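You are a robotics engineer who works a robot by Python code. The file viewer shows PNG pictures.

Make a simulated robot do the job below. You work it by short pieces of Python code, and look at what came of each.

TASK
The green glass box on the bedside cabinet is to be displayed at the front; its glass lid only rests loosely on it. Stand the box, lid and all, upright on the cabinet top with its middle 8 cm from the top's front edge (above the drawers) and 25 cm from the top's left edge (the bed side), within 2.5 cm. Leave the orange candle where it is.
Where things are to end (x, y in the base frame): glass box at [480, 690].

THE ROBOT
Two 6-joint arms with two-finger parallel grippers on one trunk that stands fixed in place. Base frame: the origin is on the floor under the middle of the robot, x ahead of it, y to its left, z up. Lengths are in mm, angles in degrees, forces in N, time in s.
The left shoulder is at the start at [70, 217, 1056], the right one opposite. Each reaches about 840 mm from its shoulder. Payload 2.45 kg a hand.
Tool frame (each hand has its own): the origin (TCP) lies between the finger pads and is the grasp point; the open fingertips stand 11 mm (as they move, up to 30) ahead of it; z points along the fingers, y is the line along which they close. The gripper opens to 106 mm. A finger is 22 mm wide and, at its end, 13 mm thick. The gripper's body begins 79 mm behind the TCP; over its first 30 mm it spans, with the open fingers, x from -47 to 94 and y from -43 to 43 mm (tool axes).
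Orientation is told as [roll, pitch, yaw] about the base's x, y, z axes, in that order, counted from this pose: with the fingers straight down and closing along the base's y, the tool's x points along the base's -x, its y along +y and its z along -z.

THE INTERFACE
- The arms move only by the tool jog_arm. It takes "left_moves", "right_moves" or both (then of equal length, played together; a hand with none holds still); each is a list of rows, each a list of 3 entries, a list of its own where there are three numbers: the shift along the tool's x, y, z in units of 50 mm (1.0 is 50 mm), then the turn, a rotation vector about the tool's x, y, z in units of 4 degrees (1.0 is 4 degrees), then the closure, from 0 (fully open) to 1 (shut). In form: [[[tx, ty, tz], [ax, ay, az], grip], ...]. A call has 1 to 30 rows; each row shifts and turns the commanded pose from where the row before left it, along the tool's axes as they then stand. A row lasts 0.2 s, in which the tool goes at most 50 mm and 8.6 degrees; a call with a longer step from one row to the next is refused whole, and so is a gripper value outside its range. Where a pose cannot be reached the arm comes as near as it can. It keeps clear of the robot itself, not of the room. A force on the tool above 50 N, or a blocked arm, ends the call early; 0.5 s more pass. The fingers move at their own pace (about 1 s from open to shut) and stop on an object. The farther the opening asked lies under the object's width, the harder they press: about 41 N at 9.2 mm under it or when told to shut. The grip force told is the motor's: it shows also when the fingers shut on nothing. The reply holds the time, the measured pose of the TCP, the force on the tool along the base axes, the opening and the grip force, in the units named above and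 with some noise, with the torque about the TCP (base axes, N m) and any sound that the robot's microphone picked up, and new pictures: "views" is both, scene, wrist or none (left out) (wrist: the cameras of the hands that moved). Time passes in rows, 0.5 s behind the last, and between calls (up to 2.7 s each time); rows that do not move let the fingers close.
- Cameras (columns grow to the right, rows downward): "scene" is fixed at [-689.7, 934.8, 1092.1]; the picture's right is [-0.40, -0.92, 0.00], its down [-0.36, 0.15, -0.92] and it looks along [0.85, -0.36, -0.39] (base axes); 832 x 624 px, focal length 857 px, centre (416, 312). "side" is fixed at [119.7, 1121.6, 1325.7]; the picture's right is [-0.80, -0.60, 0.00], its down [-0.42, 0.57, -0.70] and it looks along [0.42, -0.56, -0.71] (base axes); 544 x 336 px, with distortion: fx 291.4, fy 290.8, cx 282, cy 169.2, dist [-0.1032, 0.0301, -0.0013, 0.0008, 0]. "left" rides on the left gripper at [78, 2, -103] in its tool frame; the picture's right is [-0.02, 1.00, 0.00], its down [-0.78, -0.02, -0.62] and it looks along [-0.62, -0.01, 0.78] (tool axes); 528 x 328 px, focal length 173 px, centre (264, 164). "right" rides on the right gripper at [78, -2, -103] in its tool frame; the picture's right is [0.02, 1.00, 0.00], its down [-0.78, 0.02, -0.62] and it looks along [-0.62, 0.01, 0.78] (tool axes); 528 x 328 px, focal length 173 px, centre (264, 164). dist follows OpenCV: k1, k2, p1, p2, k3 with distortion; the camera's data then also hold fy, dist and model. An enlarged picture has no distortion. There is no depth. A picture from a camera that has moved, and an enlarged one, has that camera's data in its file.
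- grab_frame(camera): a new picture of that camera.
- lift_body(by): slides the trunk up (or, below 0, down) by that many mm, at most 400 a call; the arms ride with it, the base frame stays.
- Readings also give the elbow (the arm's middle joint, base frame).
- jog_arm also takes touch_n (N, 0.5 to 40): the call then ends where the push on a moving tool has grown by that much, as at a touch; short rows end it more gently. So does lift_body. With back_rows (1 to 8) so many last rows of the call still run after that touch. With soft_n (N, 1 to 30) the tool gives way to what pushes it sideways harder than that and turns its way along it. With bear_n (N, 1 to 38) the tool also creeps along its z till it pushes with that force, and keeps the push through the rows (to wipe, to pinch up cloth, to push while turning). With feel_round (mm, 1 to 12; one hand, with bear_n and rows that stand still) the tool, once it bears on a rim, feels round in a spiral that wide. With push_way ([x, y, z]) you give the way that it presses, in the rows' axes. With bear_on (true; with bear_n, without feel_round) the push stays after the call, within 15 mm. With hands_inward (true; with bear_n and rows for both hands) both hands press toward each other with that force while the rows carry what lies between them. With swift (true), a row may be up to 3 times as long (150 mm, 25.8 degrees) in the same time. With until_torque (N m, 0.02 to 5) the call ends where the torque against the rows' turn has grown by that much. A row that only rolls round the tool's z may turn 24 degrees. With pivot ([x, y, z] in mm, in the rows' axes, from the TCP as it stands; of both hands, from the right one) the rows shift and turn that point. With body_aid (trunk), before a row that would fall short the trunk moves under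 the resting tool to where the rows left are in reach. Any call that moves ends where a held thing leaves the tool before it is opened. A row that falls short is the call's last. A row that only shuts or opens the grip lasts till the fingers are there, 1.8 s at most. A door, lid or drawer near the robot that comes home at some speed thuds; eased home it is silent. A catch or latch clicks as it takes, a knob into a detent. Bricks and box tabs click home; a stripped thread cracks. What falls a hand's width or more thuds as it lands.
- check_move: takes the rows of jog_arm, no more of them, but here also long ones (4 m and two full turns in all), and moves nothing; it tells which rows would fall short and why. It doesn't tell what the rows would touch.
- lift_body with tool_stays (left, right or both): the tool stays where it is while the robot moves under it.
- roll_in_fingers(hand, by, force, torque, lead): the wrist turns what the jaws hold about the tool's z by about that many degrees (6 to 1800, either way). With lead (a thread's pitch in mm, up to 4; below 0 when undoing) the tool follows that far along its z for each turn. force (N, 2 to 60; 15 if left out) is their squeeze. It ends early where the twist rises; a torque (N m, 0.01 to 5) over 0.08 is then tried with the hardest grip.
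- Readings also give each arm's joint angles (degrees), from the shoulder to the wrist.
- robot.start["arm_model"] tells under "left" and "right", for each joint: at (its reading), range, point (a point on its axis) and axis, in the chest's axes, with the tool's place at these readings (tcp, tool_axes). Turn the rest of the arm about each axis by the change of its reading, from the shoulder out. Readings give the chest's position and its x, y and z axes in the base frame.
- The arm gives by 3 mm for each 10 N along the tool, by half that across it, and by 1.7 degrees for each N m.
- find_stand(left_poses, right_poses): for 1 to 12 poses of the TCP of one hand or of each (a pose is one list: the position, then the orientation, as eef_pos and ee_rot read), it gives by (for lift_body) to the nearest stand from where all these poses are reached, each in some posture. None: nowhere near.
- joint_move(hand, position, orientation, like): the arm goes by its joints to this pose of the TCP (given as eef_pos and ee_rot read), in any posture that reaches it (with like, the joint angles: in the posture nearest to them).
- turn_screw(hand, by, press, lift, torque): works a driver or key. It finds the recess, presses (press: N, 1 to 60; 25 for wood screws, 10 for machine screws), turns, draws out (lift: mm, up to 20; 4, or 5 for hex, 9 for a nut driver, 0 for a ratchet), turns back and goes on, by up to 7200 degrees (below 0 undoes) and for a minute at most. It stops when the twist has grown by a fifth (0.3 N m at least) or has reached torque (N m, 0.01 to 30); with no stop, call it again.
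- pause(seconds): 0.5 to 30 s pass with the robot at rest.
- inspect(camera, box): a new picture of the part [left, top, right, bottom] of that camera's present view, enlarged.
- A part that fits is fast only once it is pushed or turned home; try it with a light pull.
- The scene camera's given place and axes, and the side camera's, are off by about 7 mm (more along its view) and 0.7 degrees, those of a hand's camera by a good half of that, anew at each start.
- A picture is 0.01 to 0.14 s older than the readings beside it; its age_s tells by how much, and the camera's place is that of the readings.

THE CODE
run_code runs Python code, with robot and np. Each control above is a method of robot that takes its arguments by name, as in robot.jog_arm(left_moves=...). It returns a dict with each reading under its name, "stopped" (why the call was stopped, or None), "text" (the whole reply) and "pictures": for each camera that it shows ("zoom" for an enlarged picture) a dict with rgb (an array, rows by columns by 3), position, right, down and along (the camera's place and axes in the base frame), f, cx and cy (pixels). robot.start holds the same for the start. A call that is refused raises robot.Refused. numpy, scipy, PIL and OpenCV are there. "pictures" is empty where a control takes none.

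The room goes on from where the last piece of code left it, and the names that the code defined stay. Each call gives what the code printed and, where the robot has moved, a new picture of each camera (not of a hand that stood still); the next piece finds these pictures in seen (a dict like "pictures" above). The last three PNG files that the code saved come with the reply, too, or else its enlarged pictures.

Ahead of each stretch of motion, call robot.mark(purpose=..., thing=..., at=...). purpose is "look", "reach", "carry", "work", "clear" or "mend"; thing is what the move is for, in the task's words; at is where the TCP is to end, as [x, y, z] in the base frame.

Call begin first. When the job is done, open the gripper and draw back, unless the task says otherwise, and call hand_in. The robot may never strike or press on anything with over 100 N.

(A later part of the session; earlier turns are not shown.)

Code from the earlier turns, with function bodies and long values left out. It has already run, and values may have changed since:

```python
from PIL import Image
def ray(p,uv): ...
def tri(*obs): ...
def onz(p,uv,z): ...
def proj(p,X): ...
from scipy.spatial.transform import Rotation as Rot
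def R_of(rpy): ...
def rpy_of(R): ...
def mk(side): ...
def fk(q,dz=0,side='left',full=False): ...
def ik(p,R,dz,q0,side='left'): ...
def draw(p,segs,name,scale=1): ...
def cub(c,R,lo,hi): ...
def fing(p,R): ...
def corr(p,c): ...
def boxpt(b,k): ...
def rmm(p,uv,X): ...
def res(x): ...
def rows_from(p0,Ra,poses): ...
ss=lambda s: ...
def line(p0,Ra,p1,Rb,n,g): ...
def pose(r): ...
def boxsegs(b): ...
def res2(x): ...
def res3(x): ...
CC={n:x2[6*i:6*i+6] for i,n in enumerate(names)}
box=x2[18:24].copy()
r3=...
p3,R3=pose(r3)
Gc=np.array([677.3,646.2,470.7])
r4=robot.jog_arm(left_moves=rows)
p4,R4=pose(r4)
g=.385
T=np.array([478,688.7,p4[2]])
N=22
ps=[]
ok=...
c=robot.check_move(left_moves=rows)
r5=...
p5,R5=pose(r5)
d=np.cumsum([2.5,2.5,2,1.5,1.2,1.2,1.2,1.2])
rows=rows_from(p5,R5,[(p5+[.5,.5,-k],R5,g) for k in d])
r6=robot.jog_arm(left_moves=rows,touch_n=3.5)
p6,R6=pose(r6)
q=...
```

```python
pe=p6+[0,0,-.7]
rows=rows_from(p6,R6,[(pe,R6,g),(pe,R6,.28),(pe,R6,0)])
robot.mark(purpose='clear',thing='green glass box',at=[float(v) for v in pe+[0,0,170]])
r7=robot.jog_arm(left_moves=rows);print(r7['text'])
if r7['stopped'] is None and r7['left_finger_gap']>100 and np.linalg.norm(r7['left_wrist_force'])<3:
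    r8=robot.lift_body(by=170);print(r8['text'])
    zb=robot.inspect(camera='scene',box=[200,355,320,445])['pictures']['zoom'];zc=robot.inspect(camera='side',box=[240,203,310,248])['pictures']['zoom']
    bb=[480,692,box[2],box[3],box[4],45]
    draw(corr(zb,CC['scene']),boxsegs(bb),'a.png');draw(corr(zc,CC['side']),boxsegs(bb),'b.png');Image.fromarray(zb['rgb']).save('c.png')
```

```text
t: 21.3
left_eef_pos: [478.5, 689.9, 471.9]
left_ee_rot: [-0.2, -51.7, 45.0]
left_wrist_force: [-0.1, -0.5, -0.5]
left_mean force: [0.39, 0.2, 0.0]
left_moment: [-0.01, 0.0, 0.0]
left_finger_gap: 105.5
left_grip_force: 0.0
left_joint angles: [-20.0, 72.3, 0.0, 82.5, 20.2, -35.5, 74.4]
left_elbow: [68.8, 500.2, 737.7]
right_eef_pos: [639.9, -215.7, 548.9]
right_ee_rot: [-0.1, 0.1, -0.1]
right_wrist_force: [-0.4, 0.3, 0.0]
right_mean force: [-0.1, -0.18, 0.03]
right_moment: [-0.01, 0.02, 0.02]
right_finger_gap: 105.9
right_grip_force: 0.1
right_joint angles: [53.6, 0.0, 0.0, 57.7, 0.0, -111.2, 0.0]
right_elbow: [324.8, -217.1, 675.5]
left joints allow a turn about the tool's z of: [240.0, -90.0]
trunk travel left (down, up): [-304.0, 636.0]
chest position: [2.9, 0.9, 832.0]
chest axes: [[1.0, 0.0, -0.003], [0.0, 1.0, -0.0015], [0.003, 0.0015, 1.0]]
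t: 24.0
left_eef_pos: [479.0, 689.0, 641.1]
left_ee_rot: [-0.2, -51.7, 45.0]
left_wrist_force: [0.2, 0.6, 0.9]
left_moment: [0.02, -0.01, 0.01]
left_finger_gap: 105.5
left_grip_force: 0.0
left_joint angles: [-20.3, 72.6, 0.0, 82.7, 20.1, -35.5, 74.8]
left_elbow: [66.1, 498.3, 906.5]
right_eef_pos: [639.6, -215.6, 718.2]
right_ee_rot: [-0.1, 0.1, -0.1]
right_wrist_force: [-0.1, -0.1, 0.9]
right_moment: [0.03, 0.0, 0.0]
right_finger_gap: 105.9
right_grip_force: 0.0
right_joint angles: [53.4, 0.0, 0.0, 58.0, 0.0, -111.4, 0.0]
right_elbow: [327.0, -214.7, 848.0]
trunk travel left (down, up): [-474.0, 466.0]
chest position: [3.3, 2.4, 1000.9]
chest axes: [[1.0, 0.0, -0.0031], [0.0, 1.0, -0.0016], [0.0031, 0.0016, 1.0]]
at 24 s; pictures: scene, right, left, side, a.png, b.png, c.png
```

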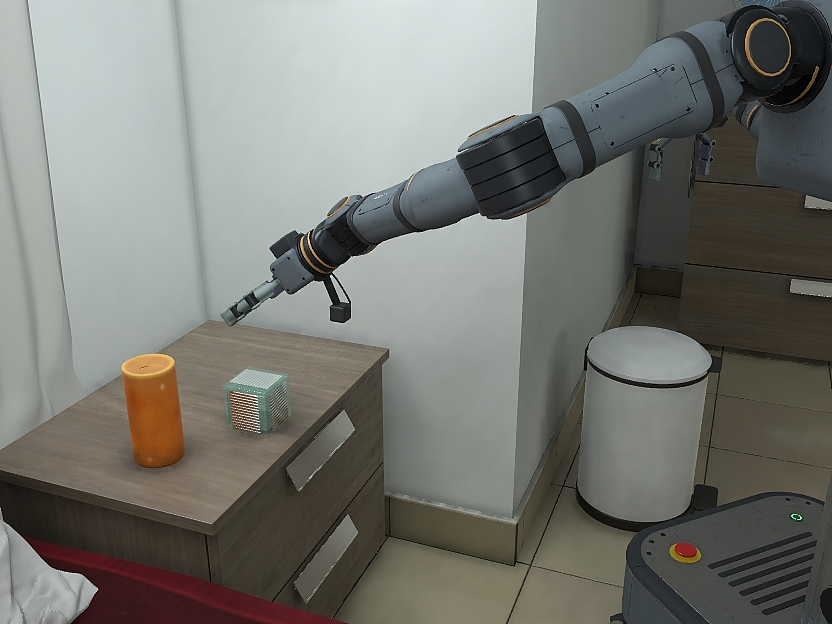

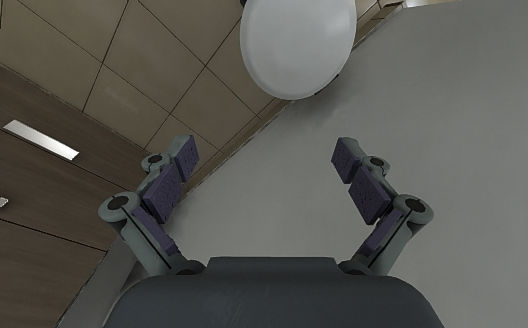

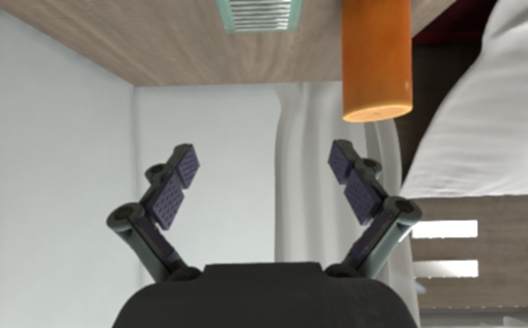

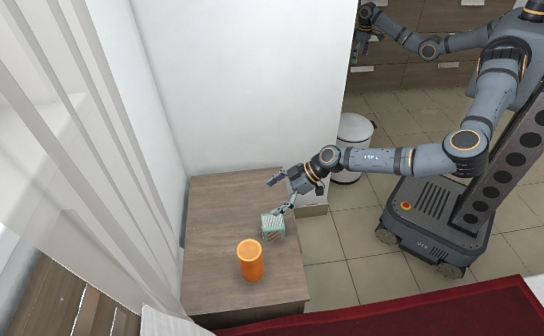

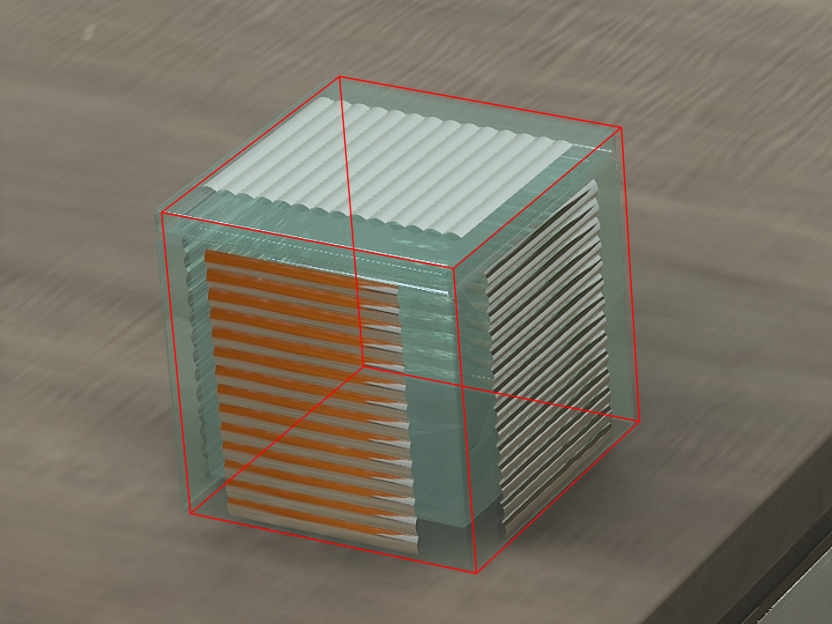

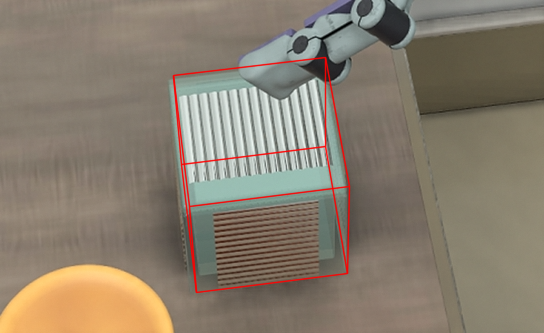

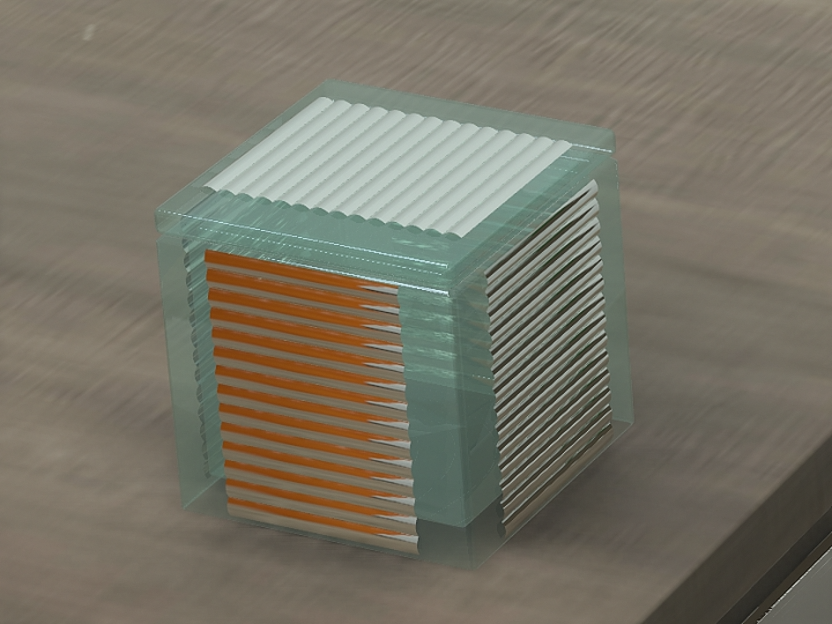

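Request:
hand_in()

```text
Handed in.
```

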